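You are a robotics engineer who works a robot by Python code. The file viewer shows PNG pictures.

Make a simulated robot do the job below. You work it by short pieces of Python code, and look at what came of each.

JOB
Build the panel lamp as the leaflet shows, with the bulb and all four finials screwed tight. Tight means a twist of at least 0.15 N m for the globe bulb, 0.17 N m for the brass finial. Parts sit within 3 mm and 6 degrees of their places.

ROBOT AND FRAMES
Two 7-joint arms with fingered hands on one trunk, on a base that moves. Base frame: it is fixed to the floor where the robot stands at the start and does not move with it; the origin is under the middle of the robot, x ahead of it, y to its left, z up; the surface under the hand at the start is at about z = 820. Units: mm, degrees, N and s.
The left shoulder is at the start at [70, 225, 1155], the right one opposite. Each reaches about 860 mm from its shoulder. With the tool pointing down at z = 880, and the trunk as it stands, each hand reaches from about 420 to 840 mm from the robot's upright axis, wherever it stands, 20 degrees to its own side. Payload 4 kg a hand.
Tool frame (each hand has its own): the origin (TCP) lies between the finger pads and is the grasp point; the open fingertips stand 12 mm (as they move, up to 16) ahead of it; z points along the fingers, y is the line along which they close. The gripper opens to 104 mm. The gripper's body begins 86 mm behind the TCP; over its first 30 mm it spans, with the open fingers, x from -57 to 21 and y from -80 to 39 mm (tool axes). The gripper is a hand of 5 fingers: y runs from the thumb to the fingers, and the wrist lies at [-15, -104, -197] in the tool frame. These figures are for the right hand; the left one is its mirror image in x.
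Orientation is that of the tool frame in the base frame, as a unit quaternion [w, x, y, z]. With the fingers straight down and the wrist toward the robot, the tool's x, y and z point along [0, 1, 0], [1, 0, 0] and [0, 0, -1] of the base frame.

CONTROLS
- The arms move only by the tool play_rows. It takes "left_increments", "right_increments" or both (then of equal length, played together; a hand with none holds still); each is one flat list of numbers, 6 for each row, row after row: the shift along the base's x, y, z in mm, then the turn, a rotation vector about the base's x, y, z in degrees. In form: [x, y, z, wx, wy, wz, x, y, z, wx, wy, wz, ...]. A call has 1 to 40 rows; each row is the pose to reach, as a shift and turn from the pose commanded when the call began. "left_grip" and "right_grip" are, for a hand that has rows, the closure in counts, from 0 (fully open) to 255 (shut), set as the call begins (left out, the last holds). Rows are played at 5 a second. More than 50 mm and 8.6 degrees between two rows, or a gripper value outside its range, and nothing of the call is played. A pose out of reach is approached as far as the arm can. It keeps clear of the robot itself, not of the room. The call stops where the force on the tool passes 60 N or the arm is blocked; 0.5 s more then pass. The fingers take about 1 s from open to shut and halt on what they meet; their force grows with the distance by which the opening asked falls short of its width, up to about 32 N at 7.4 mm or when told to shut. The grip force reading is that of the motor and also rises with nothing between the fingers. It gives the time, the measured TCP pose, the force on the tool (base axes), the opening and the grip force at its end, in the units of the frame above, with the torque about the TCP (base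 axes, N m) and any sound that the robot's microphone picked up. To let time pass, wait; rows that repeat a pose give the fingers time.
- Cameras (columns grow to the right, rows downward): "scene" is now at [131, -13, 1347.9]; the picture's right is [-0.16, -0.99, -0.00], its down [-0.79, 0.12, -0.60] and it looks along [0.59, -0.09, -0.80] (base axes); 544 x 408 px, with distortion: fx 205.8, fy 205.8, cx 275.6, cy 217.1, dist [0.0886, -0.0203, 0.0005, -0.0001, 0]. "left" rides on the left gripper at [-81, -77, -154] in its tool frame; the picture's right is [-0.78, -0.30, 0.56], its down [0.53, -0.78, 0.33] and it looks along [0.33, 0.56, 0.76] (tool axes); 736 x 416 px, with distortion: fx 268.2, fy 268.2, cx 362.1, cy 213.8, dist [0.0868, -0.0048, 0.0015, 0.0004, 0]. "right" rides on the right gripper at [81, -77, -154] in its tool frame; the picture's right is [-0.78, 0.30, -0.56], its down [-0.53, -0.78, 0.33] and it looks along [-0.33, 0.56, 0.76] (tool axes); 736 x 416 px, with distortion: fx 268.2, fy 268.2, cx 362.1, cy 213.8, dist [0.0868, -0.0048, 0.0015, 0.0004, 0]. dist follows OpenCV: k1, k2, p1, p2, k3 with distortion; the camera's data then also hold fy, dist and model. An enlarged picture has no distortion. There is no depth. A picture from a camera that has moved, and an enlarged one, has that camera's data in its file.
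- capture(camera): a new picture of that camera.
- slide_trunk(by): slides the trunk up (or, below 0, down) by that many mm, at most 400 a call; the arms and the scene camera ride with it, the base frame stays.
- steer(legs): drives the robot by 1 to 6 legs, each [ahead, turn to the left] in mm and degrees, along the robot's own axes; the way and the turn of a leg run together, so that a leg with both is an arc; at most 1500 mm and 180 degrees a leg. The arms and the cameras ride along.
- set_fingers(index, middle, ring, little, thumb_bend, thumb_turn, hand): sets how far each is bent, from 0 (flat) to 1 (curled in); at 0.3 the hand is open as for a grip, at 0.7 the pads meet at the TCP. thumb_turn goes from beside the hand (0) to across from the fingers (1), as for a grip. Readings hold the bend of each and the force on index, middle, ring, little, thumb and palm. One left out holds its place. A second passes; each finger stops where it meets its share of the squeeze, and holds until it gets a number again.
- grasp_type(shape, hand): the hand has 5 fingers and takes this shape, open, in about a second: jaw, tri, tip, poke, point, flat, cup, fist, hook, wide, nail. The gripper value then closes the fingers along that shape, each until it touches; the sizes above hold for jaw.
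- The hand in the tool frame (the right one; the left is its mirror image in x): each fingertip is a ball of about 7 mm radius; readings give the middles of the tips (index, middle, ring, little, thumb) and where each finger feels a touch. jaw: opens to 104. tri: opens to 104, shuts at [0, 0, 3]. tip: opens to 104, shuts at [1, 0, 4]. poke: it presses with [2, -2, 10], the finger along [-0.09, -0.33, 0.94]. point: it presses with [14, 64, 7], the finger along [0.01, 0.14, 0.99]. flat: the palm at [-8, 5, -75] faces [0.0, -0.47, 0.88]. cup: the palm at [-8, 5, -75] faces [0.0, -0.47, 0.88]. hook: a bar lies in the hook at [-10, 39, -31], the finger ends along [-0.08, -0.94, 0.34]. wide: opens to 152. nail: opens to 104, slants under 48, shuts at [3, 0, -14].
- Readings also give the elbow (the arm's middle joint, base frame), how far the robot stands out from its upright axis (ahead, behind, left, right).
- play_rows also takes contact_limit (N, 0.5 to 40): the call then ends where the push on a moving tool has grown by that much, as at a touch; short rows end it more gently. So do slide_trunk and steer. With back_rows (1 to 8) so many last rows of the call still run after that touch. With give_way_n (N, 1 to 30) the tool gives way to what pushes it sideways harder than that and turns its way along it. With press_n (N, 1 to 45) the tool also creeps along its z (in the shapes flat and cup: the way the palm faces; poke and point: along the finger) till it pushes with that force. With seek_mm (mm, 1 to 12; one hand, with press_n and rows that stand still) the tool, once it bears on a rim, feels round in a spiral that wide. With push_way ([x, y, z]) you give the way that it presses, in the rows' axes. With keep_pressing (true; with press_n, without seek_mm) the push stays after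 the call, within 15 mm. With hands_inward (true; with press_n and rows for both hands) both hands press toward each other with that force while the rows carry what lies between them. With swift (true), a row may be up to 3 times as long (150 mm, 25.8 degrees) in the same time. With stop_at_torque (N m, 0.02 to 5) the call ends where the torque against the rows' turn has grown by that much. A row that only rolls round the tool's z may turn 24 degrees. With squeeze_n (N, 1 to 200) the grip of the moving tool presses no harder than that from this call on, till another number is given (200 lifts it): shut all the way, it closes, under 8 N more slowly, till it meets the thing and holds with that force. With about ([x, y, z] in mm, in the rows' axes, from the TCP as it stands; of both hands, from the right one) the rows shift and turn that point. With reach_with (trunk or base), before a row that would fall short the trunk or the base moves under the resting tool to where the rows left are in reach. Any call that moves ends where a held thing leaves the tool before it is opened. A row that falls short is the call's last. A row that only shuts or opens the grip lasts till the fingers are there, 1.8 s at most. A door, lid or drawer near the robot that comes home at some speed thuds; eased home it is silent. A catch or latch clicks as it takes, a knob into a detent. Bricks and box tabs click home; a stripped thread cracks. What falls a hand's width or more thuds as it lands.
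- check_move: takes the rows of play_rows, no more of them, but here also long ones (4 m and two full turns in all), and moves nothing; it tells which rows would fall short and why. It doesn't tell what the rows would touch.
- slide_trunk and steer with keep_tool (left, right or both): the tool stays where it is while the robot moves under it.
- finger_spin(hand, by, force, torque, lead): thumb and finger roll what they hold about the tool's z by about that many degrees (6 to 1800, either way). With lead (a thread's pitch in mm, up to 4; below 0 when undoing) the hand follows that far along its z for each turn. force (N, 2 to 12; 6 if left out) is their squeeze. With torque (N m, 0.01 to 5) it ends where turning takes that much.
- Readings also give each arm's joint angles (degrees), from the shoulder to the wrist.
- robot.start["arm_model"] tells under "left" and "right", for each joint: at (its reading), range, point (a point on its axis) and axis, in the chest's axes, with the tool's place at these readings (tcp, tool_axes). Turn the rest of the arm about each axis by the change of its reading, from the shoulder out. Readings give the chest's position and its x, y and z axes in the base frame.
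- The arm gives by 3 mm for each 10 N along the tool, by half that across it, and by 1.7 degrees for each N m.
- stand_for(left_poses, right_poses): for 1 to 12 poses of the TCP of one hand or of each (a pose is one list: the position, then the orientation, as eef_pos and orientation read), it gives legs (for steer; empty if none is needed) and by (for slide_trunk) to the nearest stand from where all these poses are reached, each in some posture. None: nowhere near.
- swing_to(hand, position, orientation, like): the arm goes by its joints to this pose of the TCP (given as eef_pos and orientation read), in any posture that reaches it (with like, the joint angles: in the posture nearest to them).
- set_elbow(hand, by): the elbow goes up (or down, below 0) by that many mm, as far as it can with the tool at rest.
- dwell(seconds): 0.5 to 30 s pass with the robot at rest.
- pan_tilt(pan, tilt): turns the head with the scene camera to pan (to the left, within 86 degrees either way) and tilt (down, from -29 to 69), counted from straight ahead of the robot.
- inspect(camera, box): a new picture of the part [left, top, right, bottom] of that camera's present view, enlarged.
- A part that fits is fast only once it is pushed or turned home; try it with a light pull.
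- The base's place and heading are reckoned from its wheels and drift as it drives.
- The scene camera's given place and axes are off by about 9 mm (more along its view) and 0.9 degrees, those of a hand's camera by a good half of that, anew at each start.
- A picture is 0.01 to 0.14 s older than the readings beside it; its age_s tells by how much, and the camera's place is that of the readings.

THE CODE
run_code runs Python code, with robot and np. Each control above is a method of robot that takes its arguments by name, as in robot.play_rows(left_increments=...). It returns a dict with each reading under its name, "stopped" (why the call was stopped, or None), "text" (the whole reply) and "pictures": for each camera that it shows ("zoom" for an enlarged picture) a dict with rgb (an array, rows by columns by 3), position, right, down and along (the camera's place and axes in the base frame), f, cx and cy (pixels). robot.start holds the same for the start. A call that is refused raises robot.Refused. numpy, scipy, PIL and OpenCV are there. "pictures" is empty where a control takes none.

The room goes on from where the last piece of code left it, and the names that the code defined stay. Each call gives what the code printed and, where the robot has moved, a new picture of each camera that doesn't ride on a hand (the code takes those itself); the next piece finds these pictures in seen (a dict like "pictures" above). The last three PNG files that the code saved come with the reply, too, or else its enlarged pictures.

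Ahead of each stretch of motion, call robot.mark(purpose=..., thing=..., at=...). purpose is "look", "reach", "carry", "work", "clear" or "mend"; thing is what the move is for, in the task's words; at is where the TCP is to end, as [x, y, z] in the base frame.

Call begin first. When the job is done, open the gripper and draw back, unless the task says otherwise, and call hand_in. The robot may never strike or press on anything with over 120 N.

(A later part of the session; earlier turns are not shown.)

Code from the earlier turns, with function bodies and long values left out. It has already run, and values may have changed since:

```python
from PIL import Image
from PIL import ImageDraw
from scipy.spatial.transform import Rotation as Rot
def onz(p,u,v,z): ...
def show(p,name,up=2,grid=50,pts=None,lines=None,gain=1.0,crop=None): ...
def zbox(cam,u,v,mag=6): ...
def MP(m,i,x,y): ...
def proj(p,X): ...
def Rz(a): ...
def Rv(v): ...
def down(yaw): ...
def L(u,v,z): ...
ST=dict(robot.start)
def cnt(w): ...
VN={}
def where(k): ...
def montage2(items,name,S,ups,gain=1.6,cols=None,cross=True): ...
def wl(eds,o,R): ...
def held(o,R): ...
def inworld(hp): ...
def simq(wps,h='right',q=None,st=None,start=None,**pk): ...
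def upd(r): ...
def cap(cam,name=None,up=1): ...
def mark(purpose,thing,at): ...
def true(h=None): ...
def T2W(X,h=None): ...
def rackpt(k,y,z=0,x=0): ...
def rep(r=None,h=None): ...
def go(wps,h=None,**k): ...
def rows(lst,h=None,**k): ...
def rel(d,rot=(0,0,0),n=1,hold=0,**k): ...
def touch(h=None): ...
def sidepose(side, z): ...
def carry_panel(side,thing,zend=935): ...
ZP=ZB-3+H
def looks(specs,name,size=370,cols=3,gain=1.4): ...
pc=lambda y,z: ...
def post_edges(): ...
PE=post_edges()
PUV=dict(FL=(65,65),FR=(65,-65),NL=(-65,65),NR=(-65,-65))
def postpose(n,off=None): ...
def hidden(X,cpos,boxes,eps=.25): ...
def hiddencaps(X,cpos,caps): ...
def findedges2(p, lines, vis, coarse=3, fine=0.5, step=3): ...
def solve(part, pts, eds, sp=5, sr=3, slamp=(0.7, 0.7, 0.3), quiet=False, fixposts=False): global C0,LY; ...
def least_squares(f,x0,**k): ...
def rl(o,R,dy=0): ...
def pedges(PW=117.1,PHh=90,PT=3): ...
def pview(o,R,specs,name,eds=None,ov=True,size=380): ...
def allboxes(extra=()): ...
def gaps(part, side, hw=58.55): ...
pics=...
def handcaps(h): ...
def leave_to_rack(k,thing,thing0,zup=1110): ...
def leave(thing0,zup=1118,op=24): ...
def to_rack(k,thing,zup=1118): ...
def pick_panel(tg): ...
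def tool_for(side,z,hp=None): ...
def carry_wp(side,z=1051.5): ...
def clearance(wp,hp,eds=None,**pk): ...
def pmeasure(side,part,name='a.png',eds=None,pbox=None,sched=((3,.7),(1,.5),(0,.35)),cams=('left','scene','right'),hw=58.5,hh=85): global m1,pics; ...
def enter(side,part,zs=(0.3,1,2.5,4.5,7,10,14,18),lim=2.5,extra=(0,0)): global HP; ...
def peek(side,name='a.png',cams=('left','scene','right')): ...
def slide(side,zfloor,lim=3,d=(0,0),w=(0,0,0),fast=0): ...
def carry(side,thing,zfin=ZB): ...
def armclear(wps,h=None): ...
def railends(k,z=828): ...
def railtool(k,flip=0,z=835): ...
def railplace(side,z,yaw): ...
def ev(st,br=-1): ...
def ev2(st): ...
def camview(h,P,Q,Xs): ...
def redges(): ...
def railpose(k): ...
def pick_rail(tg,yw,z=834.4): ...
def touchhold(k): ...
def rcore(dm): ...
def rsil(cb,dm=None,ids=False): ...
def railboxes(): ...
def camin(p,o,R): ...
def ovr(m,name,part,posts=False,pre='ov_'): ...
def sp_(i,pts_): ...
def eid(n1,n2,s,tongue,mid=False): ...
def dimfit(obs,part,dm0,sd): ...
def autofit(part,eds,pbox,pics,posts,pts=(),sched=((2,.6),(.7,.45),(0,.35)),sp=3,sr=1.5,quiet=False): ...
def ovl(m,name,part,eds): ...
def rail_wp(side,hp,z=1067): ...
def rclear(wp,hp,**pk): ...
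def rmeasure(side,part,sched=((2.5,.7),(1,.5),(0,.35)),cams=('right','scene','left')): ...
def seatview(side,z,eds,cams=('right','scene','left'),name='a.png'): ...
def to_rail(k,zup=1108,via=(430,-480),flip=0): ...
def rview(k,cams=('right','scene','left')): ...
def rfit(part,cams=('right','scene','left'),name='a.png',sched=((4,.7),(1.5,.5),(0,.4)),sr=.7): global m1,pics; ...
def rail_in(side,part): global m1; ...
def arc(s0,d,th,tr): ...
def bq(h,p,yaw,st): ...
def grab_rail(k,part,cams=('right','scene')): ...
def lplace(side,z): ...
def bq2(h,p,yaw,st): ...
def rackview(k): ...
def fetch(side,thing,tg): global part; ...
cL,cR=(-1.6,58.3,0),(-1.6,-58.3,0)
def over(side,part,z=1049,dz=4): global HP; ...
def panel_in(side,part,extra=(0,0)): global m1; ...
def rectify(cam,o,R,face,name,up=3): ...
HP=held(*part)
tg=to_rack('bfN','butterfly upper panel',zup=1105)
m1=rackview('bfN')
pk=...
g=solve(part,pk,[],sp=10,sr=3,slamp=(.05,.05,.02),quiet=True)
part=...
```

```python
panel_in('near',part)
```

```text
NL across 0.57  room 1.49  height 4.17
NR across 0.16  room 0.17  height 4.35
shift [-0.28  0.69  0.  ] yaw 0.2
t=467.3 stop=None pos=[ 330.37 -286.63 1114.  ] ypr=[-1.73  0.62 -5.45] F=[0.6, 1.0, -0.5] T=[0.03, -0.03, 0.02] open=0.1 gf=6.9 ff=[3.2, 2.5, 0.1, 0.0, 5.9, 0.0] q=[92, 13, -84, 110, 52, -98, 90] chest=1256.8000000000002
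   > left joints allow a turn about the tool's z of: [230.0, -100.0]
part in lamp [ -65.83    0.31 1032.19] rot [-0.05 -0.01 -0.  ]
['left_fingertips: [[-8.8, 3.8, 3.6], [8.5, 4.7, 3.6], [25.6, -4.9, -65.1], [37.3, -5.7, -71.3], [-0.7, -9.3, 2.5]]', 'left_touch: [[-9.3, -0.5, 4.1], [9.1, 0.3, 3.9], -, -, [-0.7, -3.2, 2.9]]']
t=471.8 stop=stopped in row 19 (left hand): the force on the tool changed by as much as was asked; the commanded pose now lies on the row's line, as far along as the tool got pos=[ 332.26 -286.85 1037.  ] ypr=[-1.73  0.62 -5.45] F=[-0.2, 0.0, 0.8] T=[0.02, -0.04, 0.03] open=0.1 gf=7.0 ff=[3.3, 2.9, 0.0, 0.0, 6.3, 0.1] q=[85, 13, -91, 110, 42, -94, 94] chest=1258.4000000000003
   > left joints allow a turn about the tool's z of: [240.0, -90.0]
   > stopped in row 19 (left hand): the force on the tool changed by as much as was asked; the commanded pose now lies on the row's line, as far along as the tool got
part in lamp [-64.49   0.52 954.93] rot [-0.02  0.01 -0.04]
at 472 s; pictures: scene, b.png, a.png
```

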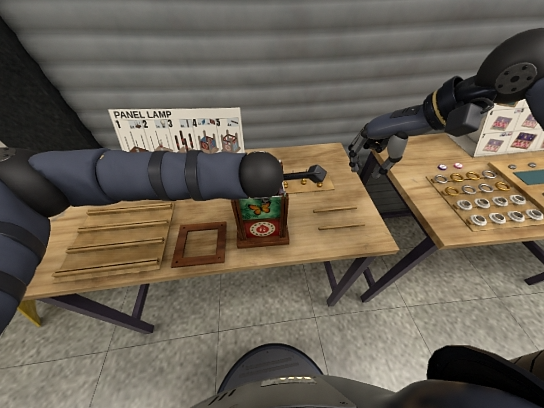

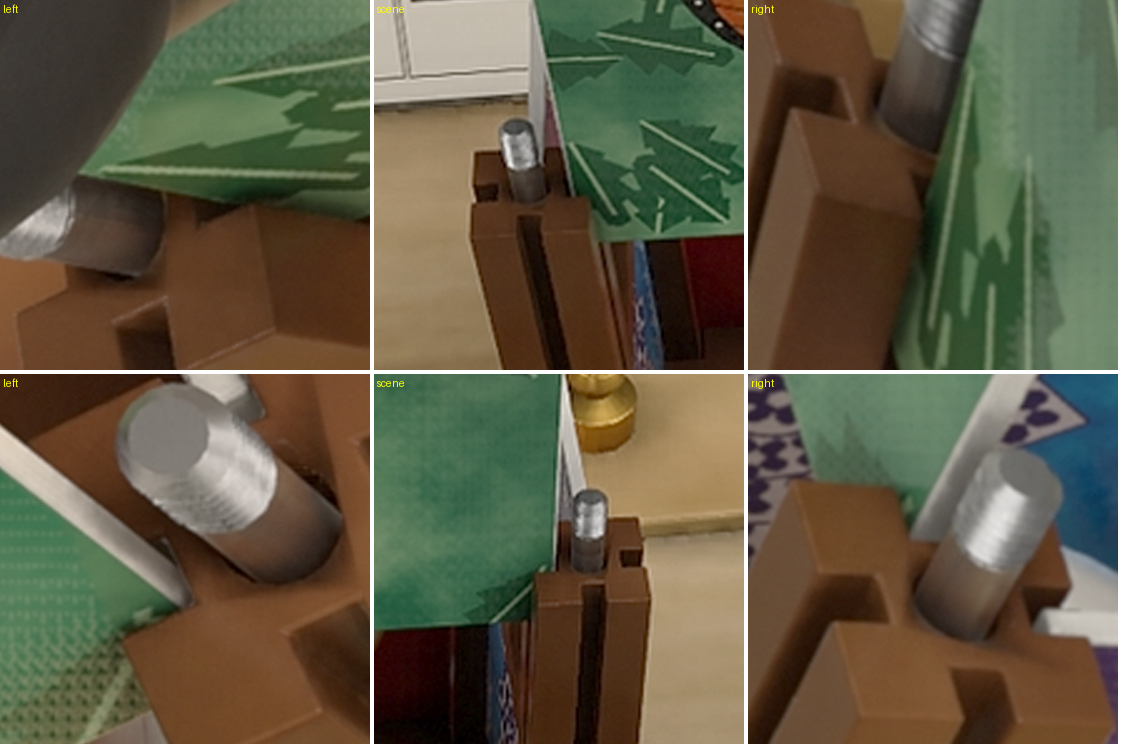

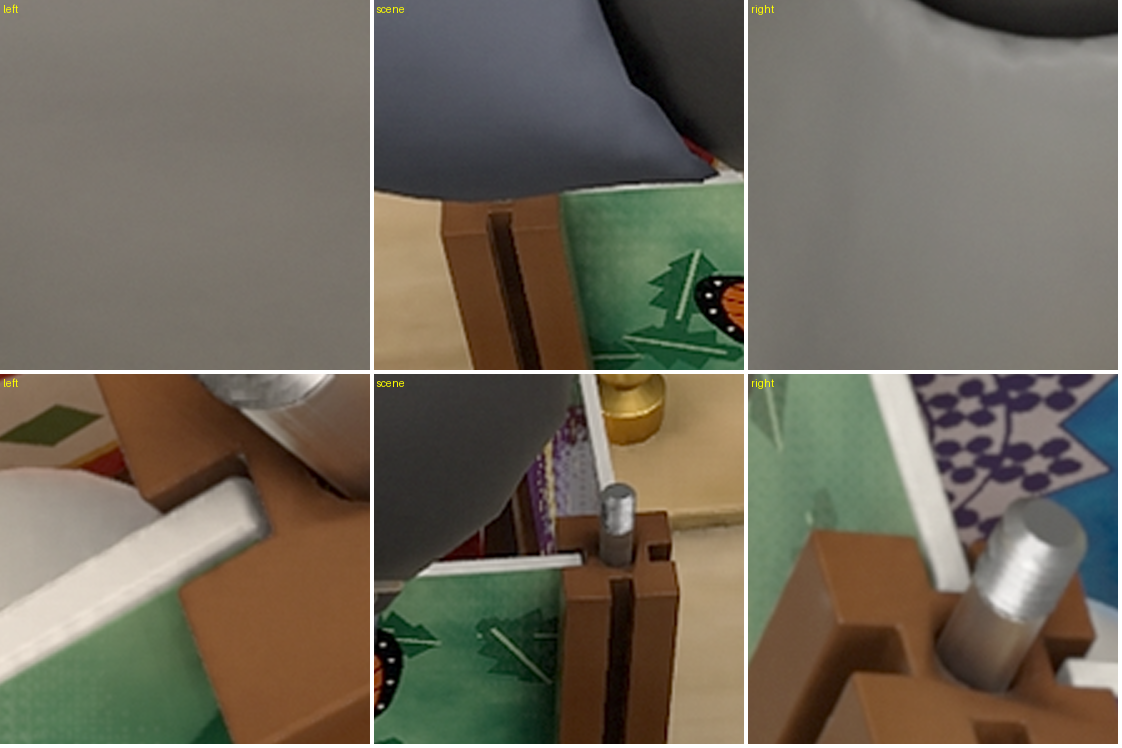

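```python
FC=np.mean([where(k) for k in('hFL','hFR','hNL','hNR')],0); FY=-3.75; print(FC)
f=cap('scene'); u,v=proj(f,FC+[0,40,0]); a=zbox('scene',u,v,4.5); 
sq=lambda c,R,h,z:[c+R@[sx*h,sy*h,z] for sx,sy in((1,1),(1,-1),(-1,-1),(-1,1),(1,1))]
show(a,'a.png',up=2,gain=1.3,grid=50,lines=[[[x,y,821.5] for x in(280,450)] for y in(20,30,40,50)])
m1=looks([('scene',FC+Rz(FY)@[sx*72,sy*72,-2],4) for sx,sy in((1,1),(1,-1),(-1,1),(-1,-1))],'b.png',size=400,cols=2)
```

```text
[357.75 -68.08 828.44]
at 472 s; pictures: a.png, b.png
```

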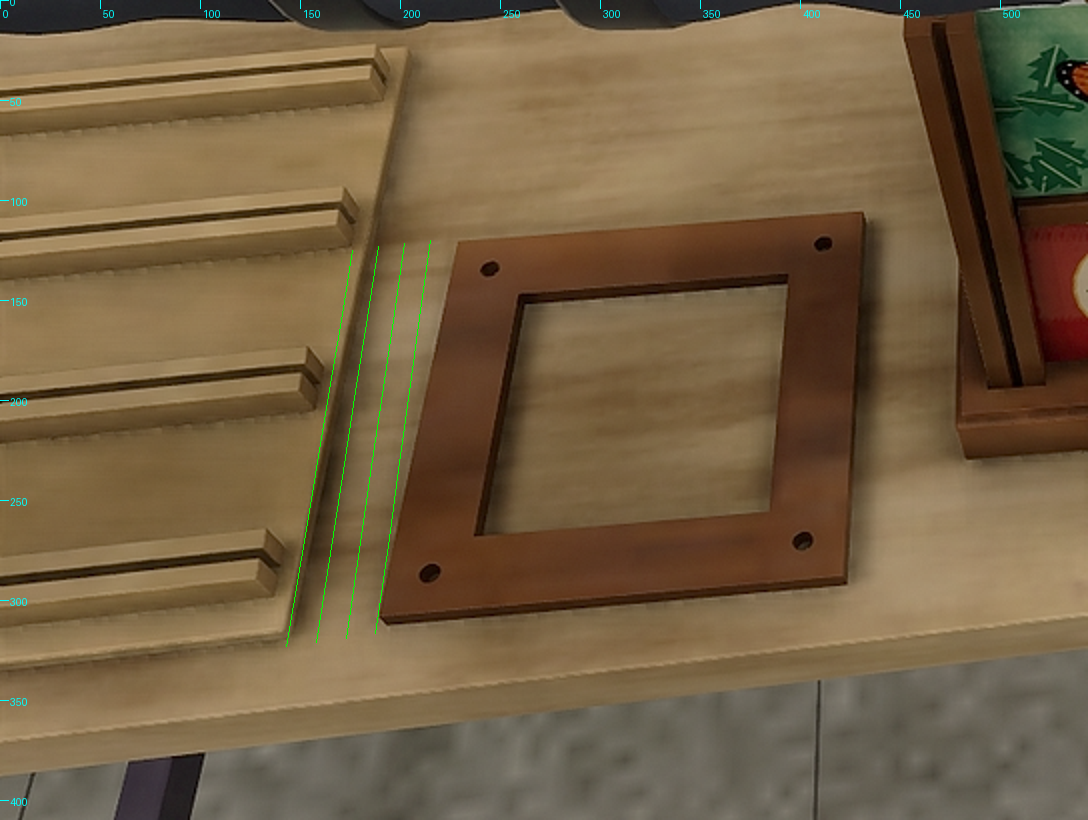

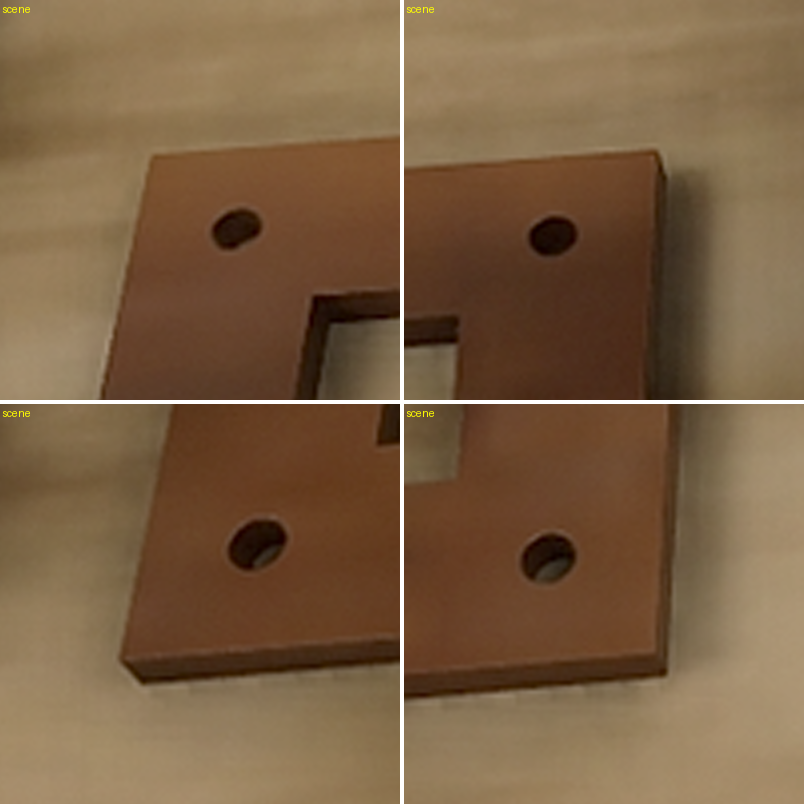

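```python
for nm,i,x,y in[('oFL',0,152,156),('iFL',0,312,297),('oFR',1,658,149),('iFR',1,459,315),('oNL',2,120,659),('oNR',3,656,653),('hFL',0,237,228.5),('hFR',1,553,236),('hNL',2,257.5,545),('hNR',3,548.5,558)]:
    print(nm,(Rz(-FY)@(onz(*MP(m1,i,x,y),828.4)-FC)).round(1))
for zt in(821,821.5,822,822.5): print(zt,(Rz(-FY)@(onz(*MP(m1,3,667,674),zt)-FC)).round(1),(Rz(-FY)@(onz(*MP(m1,2,142,683),zt)-FC)).round(1))
print('hole',np.linalg.norm(onz(*MP(m1,3,521,560),828.4)-onz(*MP(m1,3,576,556),828.4)))
tg=FC+Rz(FY)@[0,66,0]; tg[2]=832; P,Q=true()
wp=[([P[0],P[1],1100],Q),([345,-110,1100],down(-50)),(tg+[0,0,90],down(FY-90)),(tg+[0,0,25],down(FY-90))]
print(simq(wp+[(tg,down(FY-90))],h='left').round().astype(int)[::3]); r=go(wp,check=True)
if 'every row is in reach' in r['text']:
    leave('butterfly upper panel',zup=1100); mark('reach','top frame',tg); go(wp,v=38,grip=cnt(42)); touch()
```

```text
oFL [79.4 79.5 -0. ]
iFL [51.4 52.1 -0. ]
oFR [ 79.4 -80.1  -0. ]
iFR [ 51.5 -52.1  -0. ]
oNL [-79.8  79.9  -0. ]
oNR [-80.7 -79.6  -0. ]
hFL [64.8 64.9 -0. ]
hFR [ 64.6 -65.1  -0. ]
hNL [-65.2  65.2  -0. ]
hNR [-65.5 -64.7  -0. ]
821 [-80.3 -79.6  -7.4] [-79.8  79.9  -7.4]
821.5 [-80.5 -79.8  -6.9] [-80.1  79.7  -6.9]
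822 [-80.8 -79.9  -6.4] [-80.3  79.5  -6.4]
822.5 [-81.  -80.   -5.9] [-80.6  79.2  -5.9]
hole 7.24774320960515
[[ 86  13 -90 110  44 -94  93]
 [ 90  24 -84 115  52 -88  78]
 [ 89  43 -82 118  66 -68  44]
 [ 84  55 -80 110  89 -59   0]
 [ 74  56 -80  96 106 -59 -46]
 [ 65  50 -81  78 114 -65 -78]
 [ 59  46 -81  71 114 -61 -85]]
18 rows: every row is in reach
left fingertips at the last pose, as now bent (base frame): [[351.0, 5.0, 853.0], [369.0, 3.0, 853.0], [385.0, 12.0, 922.0], [397.0, 12.0, 928.0], [361.0, 17.0, 854.0]]
t=477.6 stop=None pos=[360.15  -1.52 858.1 ] ypr=[-93.35   0.23  -0.01] F=[0.2, 0.2, 1.1] T=[0.0, -0.03, -0.02] open=39.2 gf=0.0 ff=[0.0, 0.0, 0.1, 0.0, 0.0, 0.1] q=[60, 49, -79, 75, 112, -63, -81] chest=1259.5000000000002
   > left joints allow a turn about the tool's z of: [110.0, -220.0]
['left_fingertips: [[-9.6, 28.8, 4.0], [9.6, 27.5, 3.8], [25.3, -7.2, -55.0], [35.5, -7.6, -61.9], [-0.2, -29.0, 3.0]]']
at 478 s; pictures: scene
```

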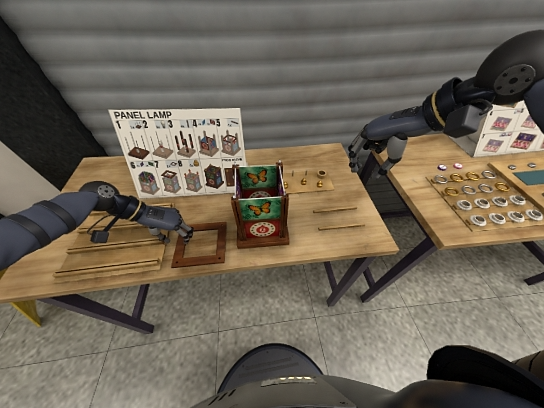

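```python
FT=7.0
def fedges():
    E=[]
    for k in range(4):
        Rk=Rz(90*k)
        for h_ in(79.9,52.1):
            for z in(0.1,FT-.1):
                for a,b in((-h_,-h_+22),(-h_+22,h_-22),(h_-22,h_)): E.append((Rk@[h_,a,z],Rk@[h_,b,z]))
            E.append((Rk@[h_,h_,0],Rk@[h_,h_,FT]))
        for z in(0,FT):
            for j in range(12):
                a=np.radians(30*j); c=Rk@[65,65,z]+3.65*np.array([np.cos(a),np.sin(a),0]); t=np.array([-np.sin(a),np.cos(a),0])*.5; E.append((c-t,c+t))
    return E
FE=fedges()
FRB=[((s*66,0,FT/2),(13.9,60.5,FT/2)) for s in(1,-1)]+[((0,s*66,FT/2),(60.5,13.9,FT/2)) for s in(1,-1)]+[((sx*74.6,sy*70,FT/2),(5.3,10,FT/2)) for sx in(1,-1) for sy in(1,-1)]+[((sx*70,sy*74.6,FT/2),(10,5.3,FT/2)) for sx in(1,-1) for sy in(1,-1)]
def ffit(part,cams=('left','scene','right'),posts=(),sched=((2.5,.7),(1,.5),(0,.35)),name='a.png',sr=1.5,pts=(),dz=0):
    global m1,pics
    o,R=part; fs={c:cap(c) for c in cams}; items=[]; ups=[]; pics=[]
    for c in cams:
        for n,(u_,v_) in PUV.items():
            X=o+R@[u_,v_,FT/2+dz]; u,v=proj(fs[c],X); W_,H_=fs[c]['rgb'].shape[1::-1]; p=zbox(c,u,v,6); u2,v2=proj(p,X); items.append((p,u2,v2,c+' '+n)); ups.append(min(4,np.linalg.norm(X-p['position'])/p['f']*290/48))
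            if 0<u<W_ and 0<v<H_: pics.append(p)
    m1=montage2(items,name,290,ups,1.5,4)
    part=autofit(part,FE,FRB,pics,posts,pts=pts,sched=sched,sr=sr); Ls=wl(FE,*part)
    for n in posts: Ls+=wl(PE[:20],*postpose(n))
    ovf(m1,name,Ls); print('frame',part[0].round(2),np.degrees(Rot.from_matrix(part[1]).as_rotvec()).round(2),'hold',held(*part)[0]); rl(*part); return part
def ovf(m,name,Ls):
    im=Image.open(name).convert('RGB'); S=int(2*m[0][3])
    X=np.concatenate([np.linspace(A,B,max(1,int(np.linalg.norm(B-A)/1.2))) for A,B in Ls])
    for p,u,v,ox,oy,up in m:
        box=(int(ox-S/2),int(oy-S/2),int(ox+S/2),int(oy+S/2)); t=im.crop(box); d=ImageDraw.Draw(t)
        for x,y in (proj(p,X)-[u,v])*up+S/2:
            if 0<x<S and 0<y<S: d.ellipse([x-.6,y-.6,x+.6,y+.6],fill=(0,255,0))
        im.paste(t,box)
    im.save('ov_'+name)
part=ffit((np.r_[FC[:2],821.4],Rz(FY)),cams=('left','scene'),sr=.5)
```

```text
lamp [ 395.49 -280.75] -4.24 posts {'FL': [-0.0, 0.0, -0.0], 'FR': [0.0, -0.0, 0.0], 'NL': [-0.0, -0.0, -0.2], 'NR': [0.0, 0.0, -0.2]} 
 views [('left', [-0.83, 0.54, 1.24, -0.05, 0.02, 0.01]), ('scene', [0.05, -0.03, -0.08, -0.0, -0.0, -0.0])]
 edges {('left', 'part'): (431, 0.04), ('scene', 'part'): (1294, 0.17)}
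frame [357.13 -68.22 821.87] [-0.04  0.   -3.89] hold [ 0.42 67.44 37.1 ]
part in lamp [-53.99 209.1  821.87] rot [-0.04  0.    0.36]
at 478 s; pictures: a.png, ov_a.png
```

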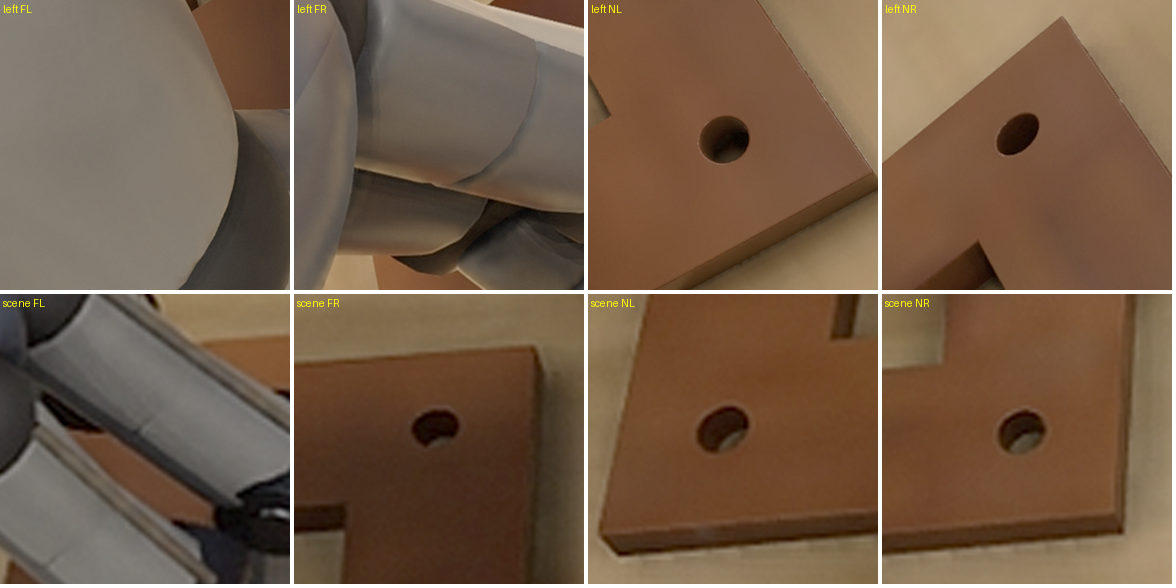

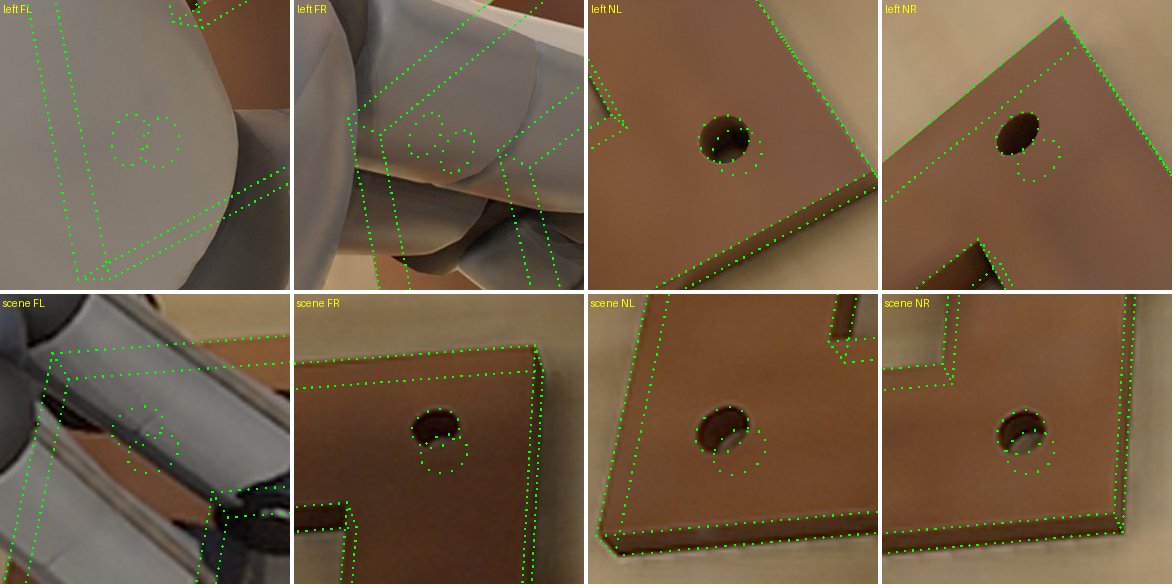

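```python
o,R=part; Qg=Rz(FY)@Rv([-1.4,0,0])@down(-90); tg=o+R@[0,66-.5,0]; tg[2]=821.7+11-2.5
r=go([(tg,Qg)],v=6,acc=5,contact_limit=2); print(true()[0])
rel([0,0,0],grip=255,squeeze_n=10,hold=3); touch(); print(true()[0])
part=ffit(part,cams=('left','scene'),sr=1); HP=held(*part)
```

```text
t=479.5 stop=stopped in row 6 (left hand): the force on the tool changed by as much as was asked; the commanded pose now lies on the row's line, as far along as the tool got pos=[361.93  -3.14 833.2 ] ypr=[-93.81  -1.14   0.27] F=[0.4, -0.6, 1.0] T=[0.03, 0.0, -0.01] open=39.5 gf=0.0 ff=[0.1, 0.0, 0.0, 0.0, 0.8, 0.1] q=[57, 46, -78, 70, 113, -62, -85] chest=1259.4000000000003
   > left joints allow a turn about the tool's z of: [110.0, -40.0]
   > stopped in row 6 (left hand): the force on the tool changed by as much as was asked; the commanded pose now lies on the row's line, as far along as the tool got
[361.36  -3.07 832.73]
t=481.5 stop=None pos=[361.83  -3.14 833.2 ] ypr=[-94.04  -1.37   0.28] F=[-0.3, 0.6, 1.3] T=[0.02, 0.0, -0.05] open=23.5 gf=10.0 ff=[4.1, 3.9, 0.0, 0.0, 8.8, 0.0] q=[57, 46, -78, 70, 114, -62, -86] chest=1259.5000000000002
   > left joints allow a turn about the tool's z of: [110.0, -40.0]
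['left_fingertips: [[-9.5, 18.4, 3.8], [9.2, 18.1, 3.3], [23.8, -7.3, -63.5], [36.4, -7.3, -69.0], [-0.3, -21.2, 3.3]]', 'left_touch: [[-9.1, 13.3, 4.7], [9.7, 13.3, 5.3], -, -, [0.2, -15.6, 4.4]]']
[361.3   -3.02 832.78]
lamp [ 395.49 -280.75] -4.24 posts {'FL': [-0.0, 0.0, -0.0], 'FR': [0.0, -0.0, 0.0], 'NL': [-0.0, -0.0, -0.1], 'NR': [0.0, 0.0, -0.1]} 
 views [('left', [-0.15, 0.02, 0.61, -0.08, 0.0, -0.02]), ('scene', [0.01, -0.0, -0.04, 0.0, 0.0, 0.0])]
 edges {('left', 'part'): (415, 0.03), ('scene', 'part'): (1239, 0.17)}
frame [357.13 -68.29 821.81] [ 0.03  0.01 -3.88] hold [ 1.08 65.22 12.68]
part in lamp [-53.98 209.03 821.81] rot [0.03 0.01 0.37]
at 482 s; pictures: scene, a.png, ov_a.png
```

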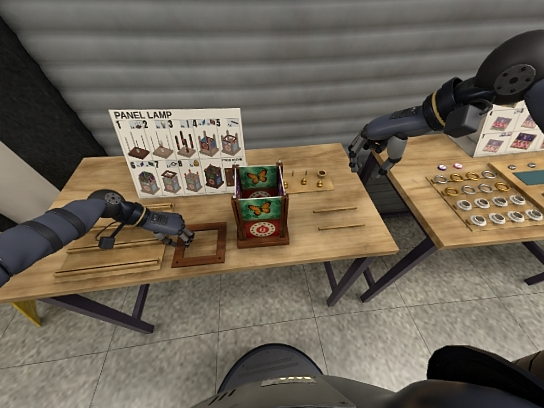

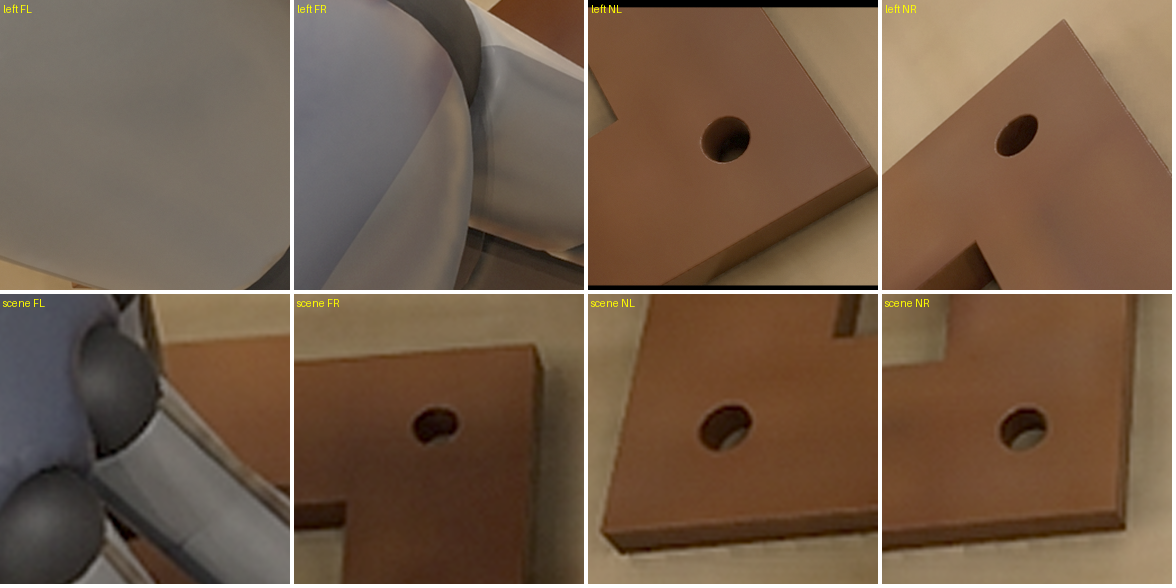

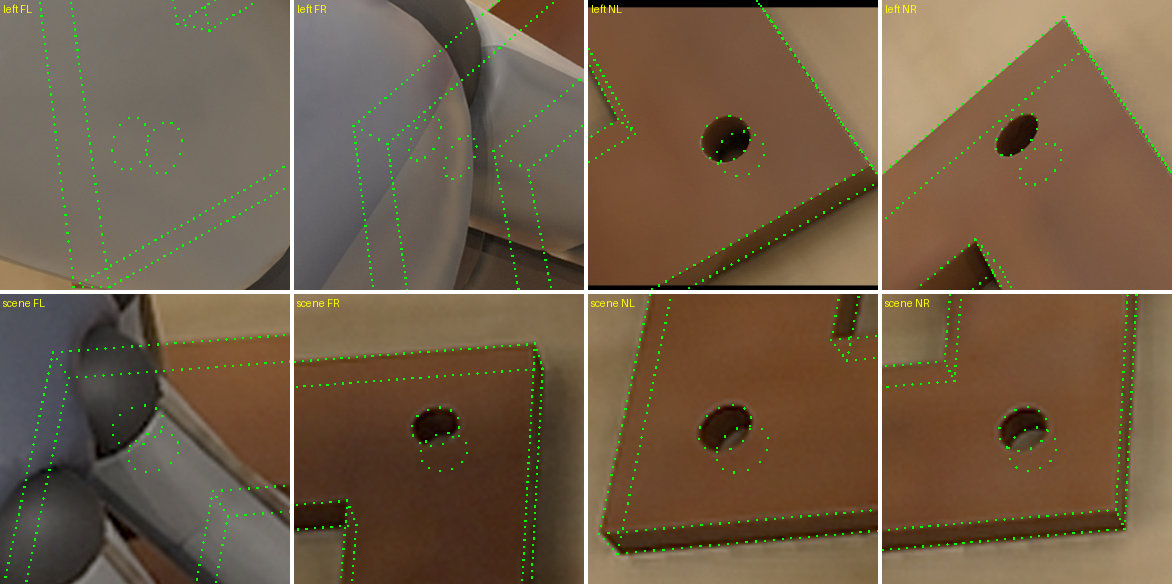

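```python
tF=L(0,66,ZP+11); mark('carry','top frame',tF)
rows([[0,0,z] for z in(2,5,9,14,18,20,20)]); touch()
m2=looks([('scene',part[0]+[0,0,20],1.3),('left',part[0]+Rz(FY)@[-65,-65,20],.8),('right',part[0]+[0,0,20],.8)],'b.png')
part=ffit(inworld(HP),cams=('left','scene'),sr=4,sched=((5,.7),(2.5,.6),(1,.5),(0,.35)))
```

```text
t=483.2 stop=stopped in row 7 (left hand): the held thing left the tool; the commanded pose is now the measured one pos=[361.13  -3.23 850.1 ] ypr=[-94.04  -1.26   0.17] F=[1.0, 0.0, 0.4] T=[-0.03, 0.02, -0.01] open=6.0 gf=0.1 ff=[0.1, 0.1, 0.1, 0.0, 0.1, 0.0] q=[58, 48, -78, 73, 113, -64, -83] chest=1259.5000000000002
   > left joints allow a turn about the tool's z of: [110.0, -40.0]
   > stopped in row 7 (left hand): the held thing left the tool; the commanded pose is now the measured one
['left_fingertips: [[-9.5, 10.2, 3.8], [9.2, 10.2, 3.7], [25.1, -6.5, -54.7], [36.8, -8.2, -62.5], [-0.4, -10.6, 2.9]]']
lamp [ 395.49 -280.75] -4.24 posts {'FL': [-0.0, 0.0, -0.0], 'FR': [0.0, -0.0, 0.0], 'NL': [-0.0, -0.0, -0.0], 'NR': [0.0, 0.0, -0.0]} 
 views [('left', [-3.12, -5.44, -1.08, 0.09, 0.08, -0.04]), ('scene', [0.2, 0.34, 0.06, 0.02, -0.02, 0.01])]
 edges {('left', 'part'): (249, 0.05), ('scene', 'part'): (890, 0.21)}
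frame [353.52 -73.7  832.44] [ 0.37  0.48 -4.07] hold [-0.41 63.88 19.38]
part in lamp [-57.18 203.38 832.44] rot [0.35 0.49 0.17]
at 483 s; pictures: scene, b.png, a.png, ov_a.png
```

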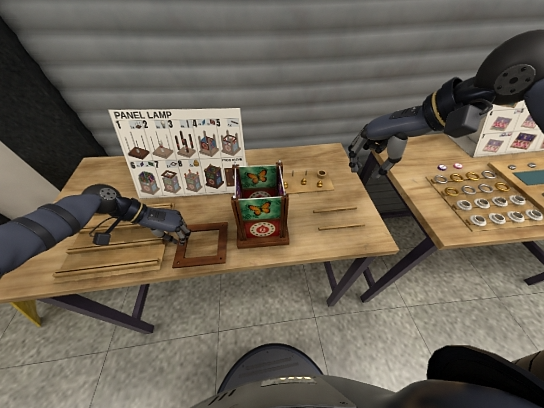

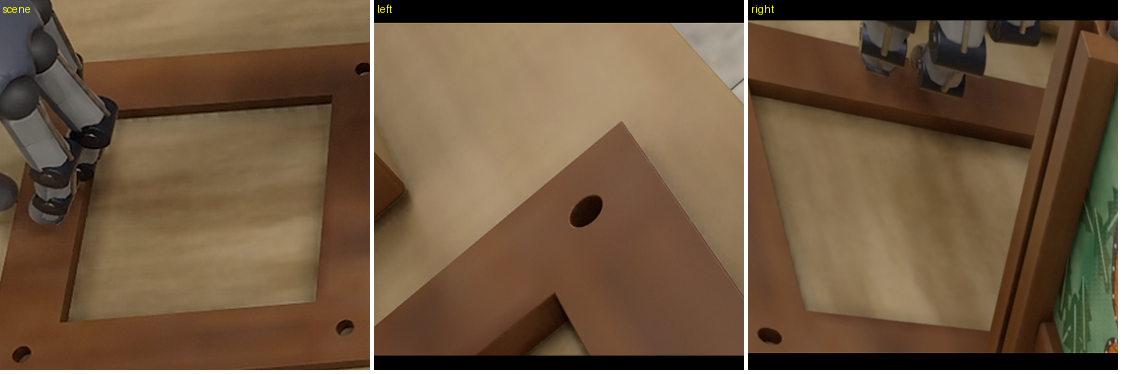

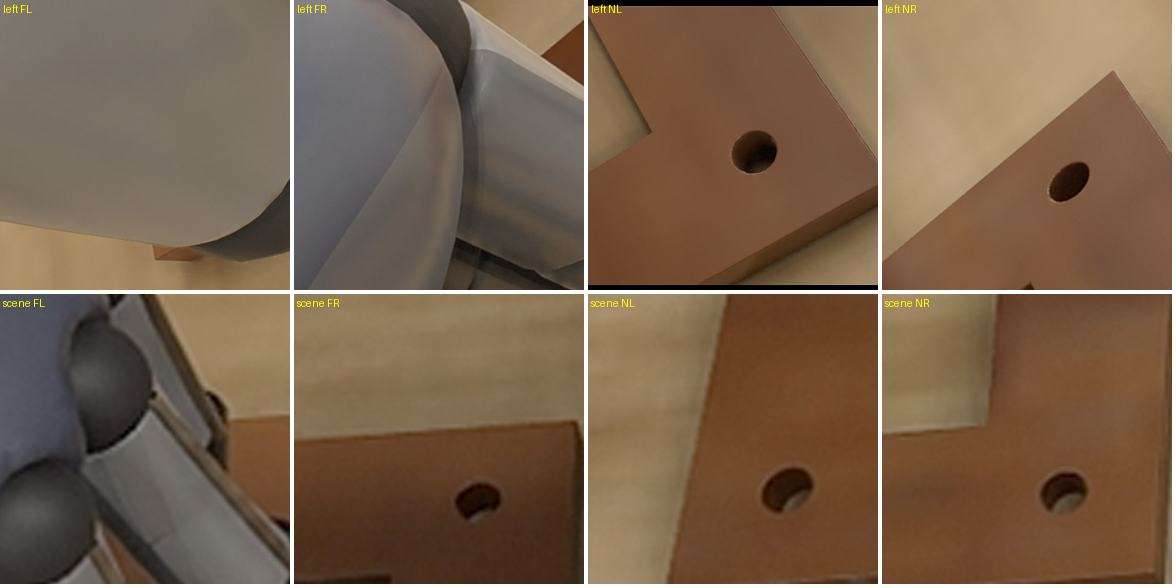

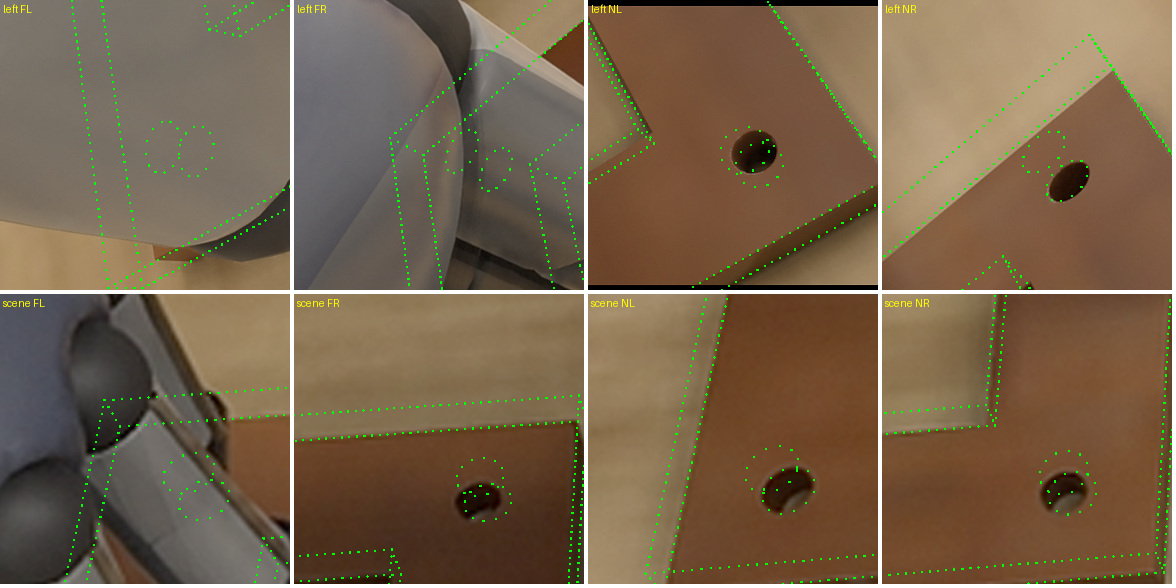

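```python
for c_ in('left','scene'): VN.pop((c_,ST['t']),None)
part=ffit((np.array([357.1,-68.3,821.8]),Rz(FY)),cams=('left','scene'),sr=.5,sched=((4,.7),(1.5,.5),(0,.35)))
o,R=part; tg=o+R@[0,66,0]; mark('mend','top frame',tg+[0,0,5])
yw=np.degrees(np.arctan2(R[1,0],R[0,0]))-90
go([(np.r_[tg[:2],872],down(yw))],v=20)
upd(robot.grasp_type(shape='nail',hand='left')); touch()
go([(np.r_[tg[:2],852],down(yw))],v=8,grip=cnt(40),hold=2); touch()
P,Q=true(); m2=looks([('scene',P,2),('right',P,1.6),('left',P,.8)],'b.png')
```

```text
lamp [ 395.49 -280.75] -4.24 posts {'FL': [-0.0, 0.0, -0.0], 'FR': [0.0, -0.0, 0.0], 'NL': [-0.0, -0.0, -0.0], 'NR': [0.0, 0.0, -0.0]} 
 views [('left', [-0.89, 0.61, -0.51, -0.05, 0.03, -0.12]), ('scene', [0.06, -0.04, 0.03, -0.0, -0.01, 0.0])]
 edges {('left', 'part'): (414, 0.03), ('scene', 'part'): (1416, 0.17)}
frame [355.39 -72.34 822.15] [-0.12  0.08 -4.15] hold [-0.33 68.27 30.51]
part in lamp [-55.41 204.87 822.15] rot [-0.13  0.07  0.1 ]
t=484.2 stop=None pos=[361.91  -5.14 872.7 ] ypr=[-93.81   0.     0.  ] F=[0.3, -0.4, 0.2] T=[0.01, 0.0, 0.02] open=0.0 gf=10.1 ff=[0.1, 0.0, 0.0, 0.0, 0.1, 0.1] q=[61, 49, -78, 76, 111, -64, -79] chest=1259.5000000000002
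   > left joints allow a turn about the tool's z of: [110.0, -220.0]
['left_fingertips: [[-1.9, 53.4, 3.9], [9.3, -3.5, -46.1], [24.3, -6.3, -56.7], [35.4, -7.8, -62.4], [0.1, -55.7, 2.9]]']
t=486.6 stop=None pos=[359.89  -6.52 850.9 ] ypr=[-94.38   0.     0.  ] F=[0.7, -0.4, 0.2] T=[0.0, -0.02, -0.02] open=40.4 gf=0.0 ff=[0.0, 0.1, 0.0, 0.0, 0.0, 0.1] q=[59, 48, -77, 74, 111, -64, -82] chest=1259.5000000000002
   > left joints allow a turn about the tool's z of: [110.0, -220.0]
['left_fingertips: [[-0.7, 26.1, -14.0], [8.9, -3.2, -46.9], [25.8, -7.2, -55.1], [36.0, -8.3, -61.2], [-1.7, -27.6, -14.8]]']
at 487 s; pictures: scene, a.png, ov_a.png, b.png
```

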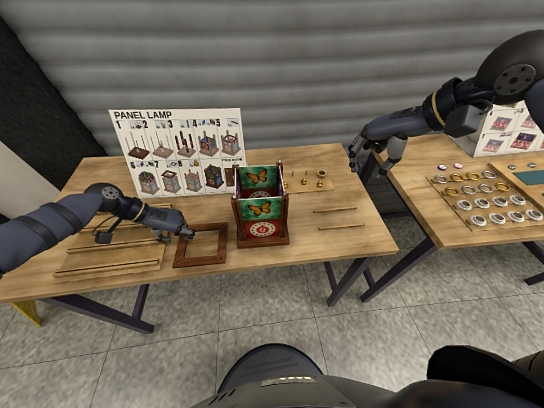

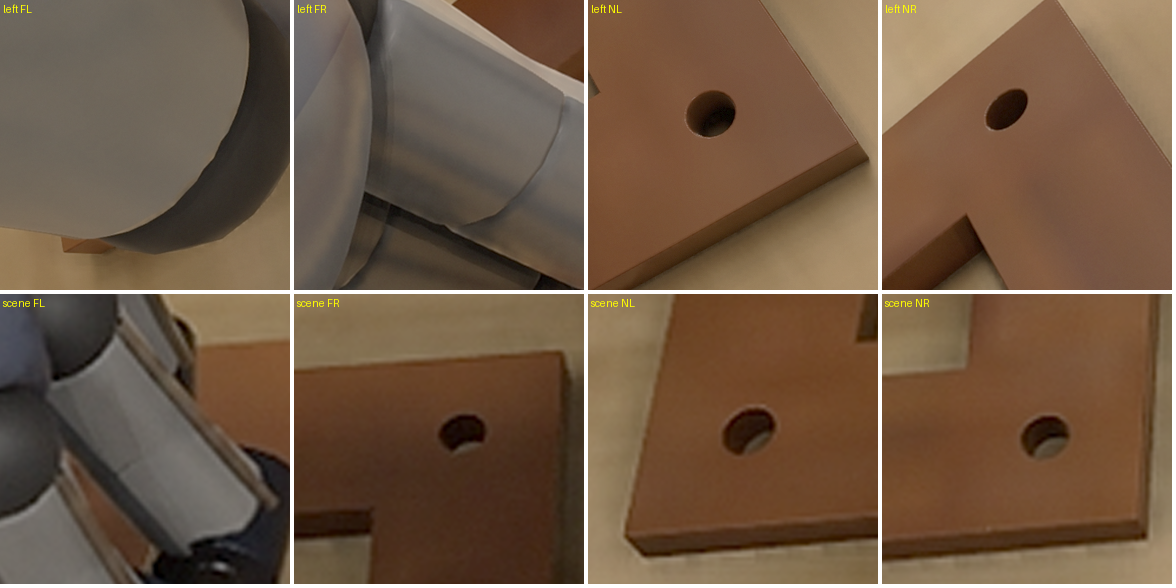

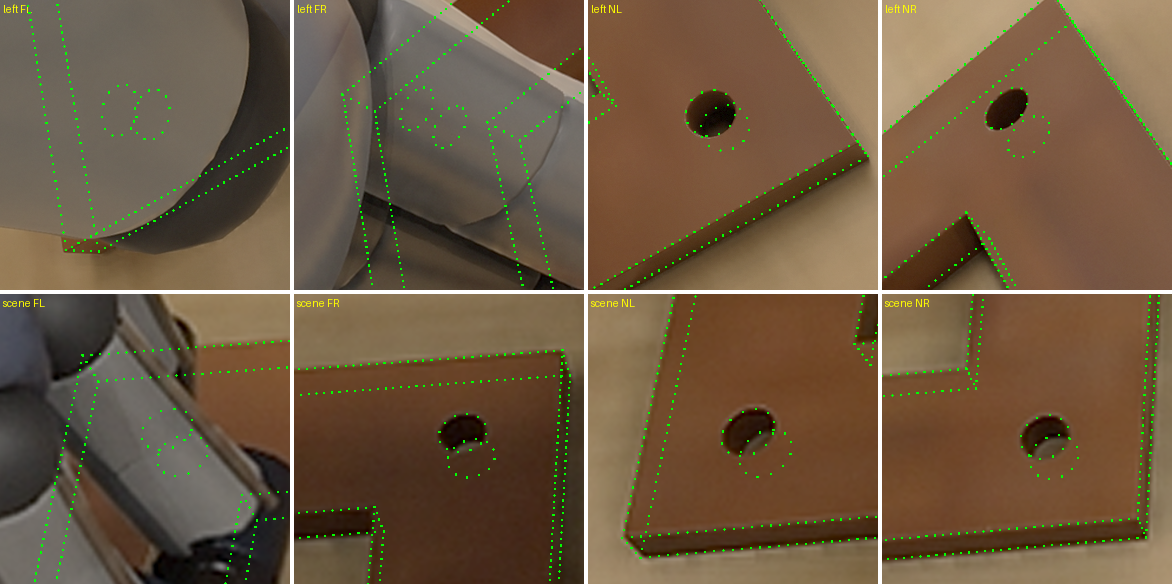

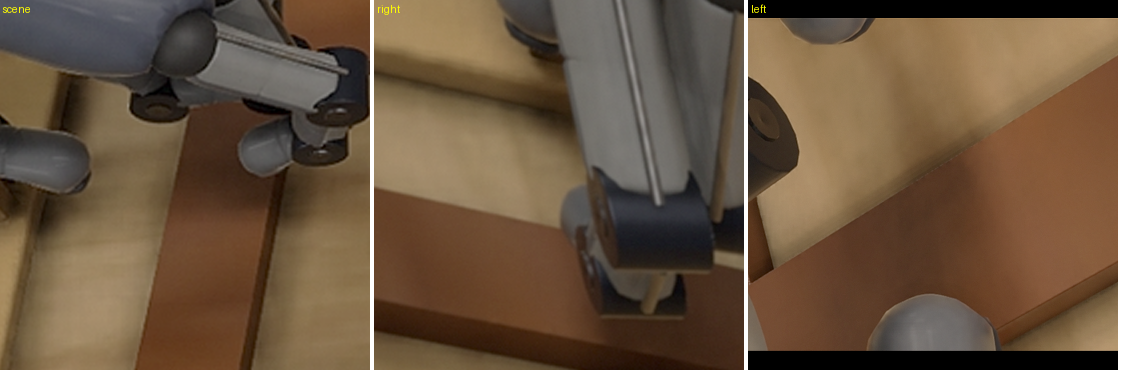

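```python
P,Q=true(); f=cap('scene'); u,v=proj(f,P+[0,25,20]); a=zbox('scene',u,v,6); show(a,'a.png',up=2,gain=1.4,grid=50,pts=np.array([T2W(t_) for t_ in ST['left_fingertips']]))
f=cap('left'); u,v=proj(f,P+[0,25,20]); b=zbox('left',u,v,2.5); show(b,'b.png',up=1.5,gain=1.4,grid=50,pts=np.array([T2W(t_) for t_ in ST['left_fingertips']]))
```

```text
at 487 s; pictures: a.png, b.png
```

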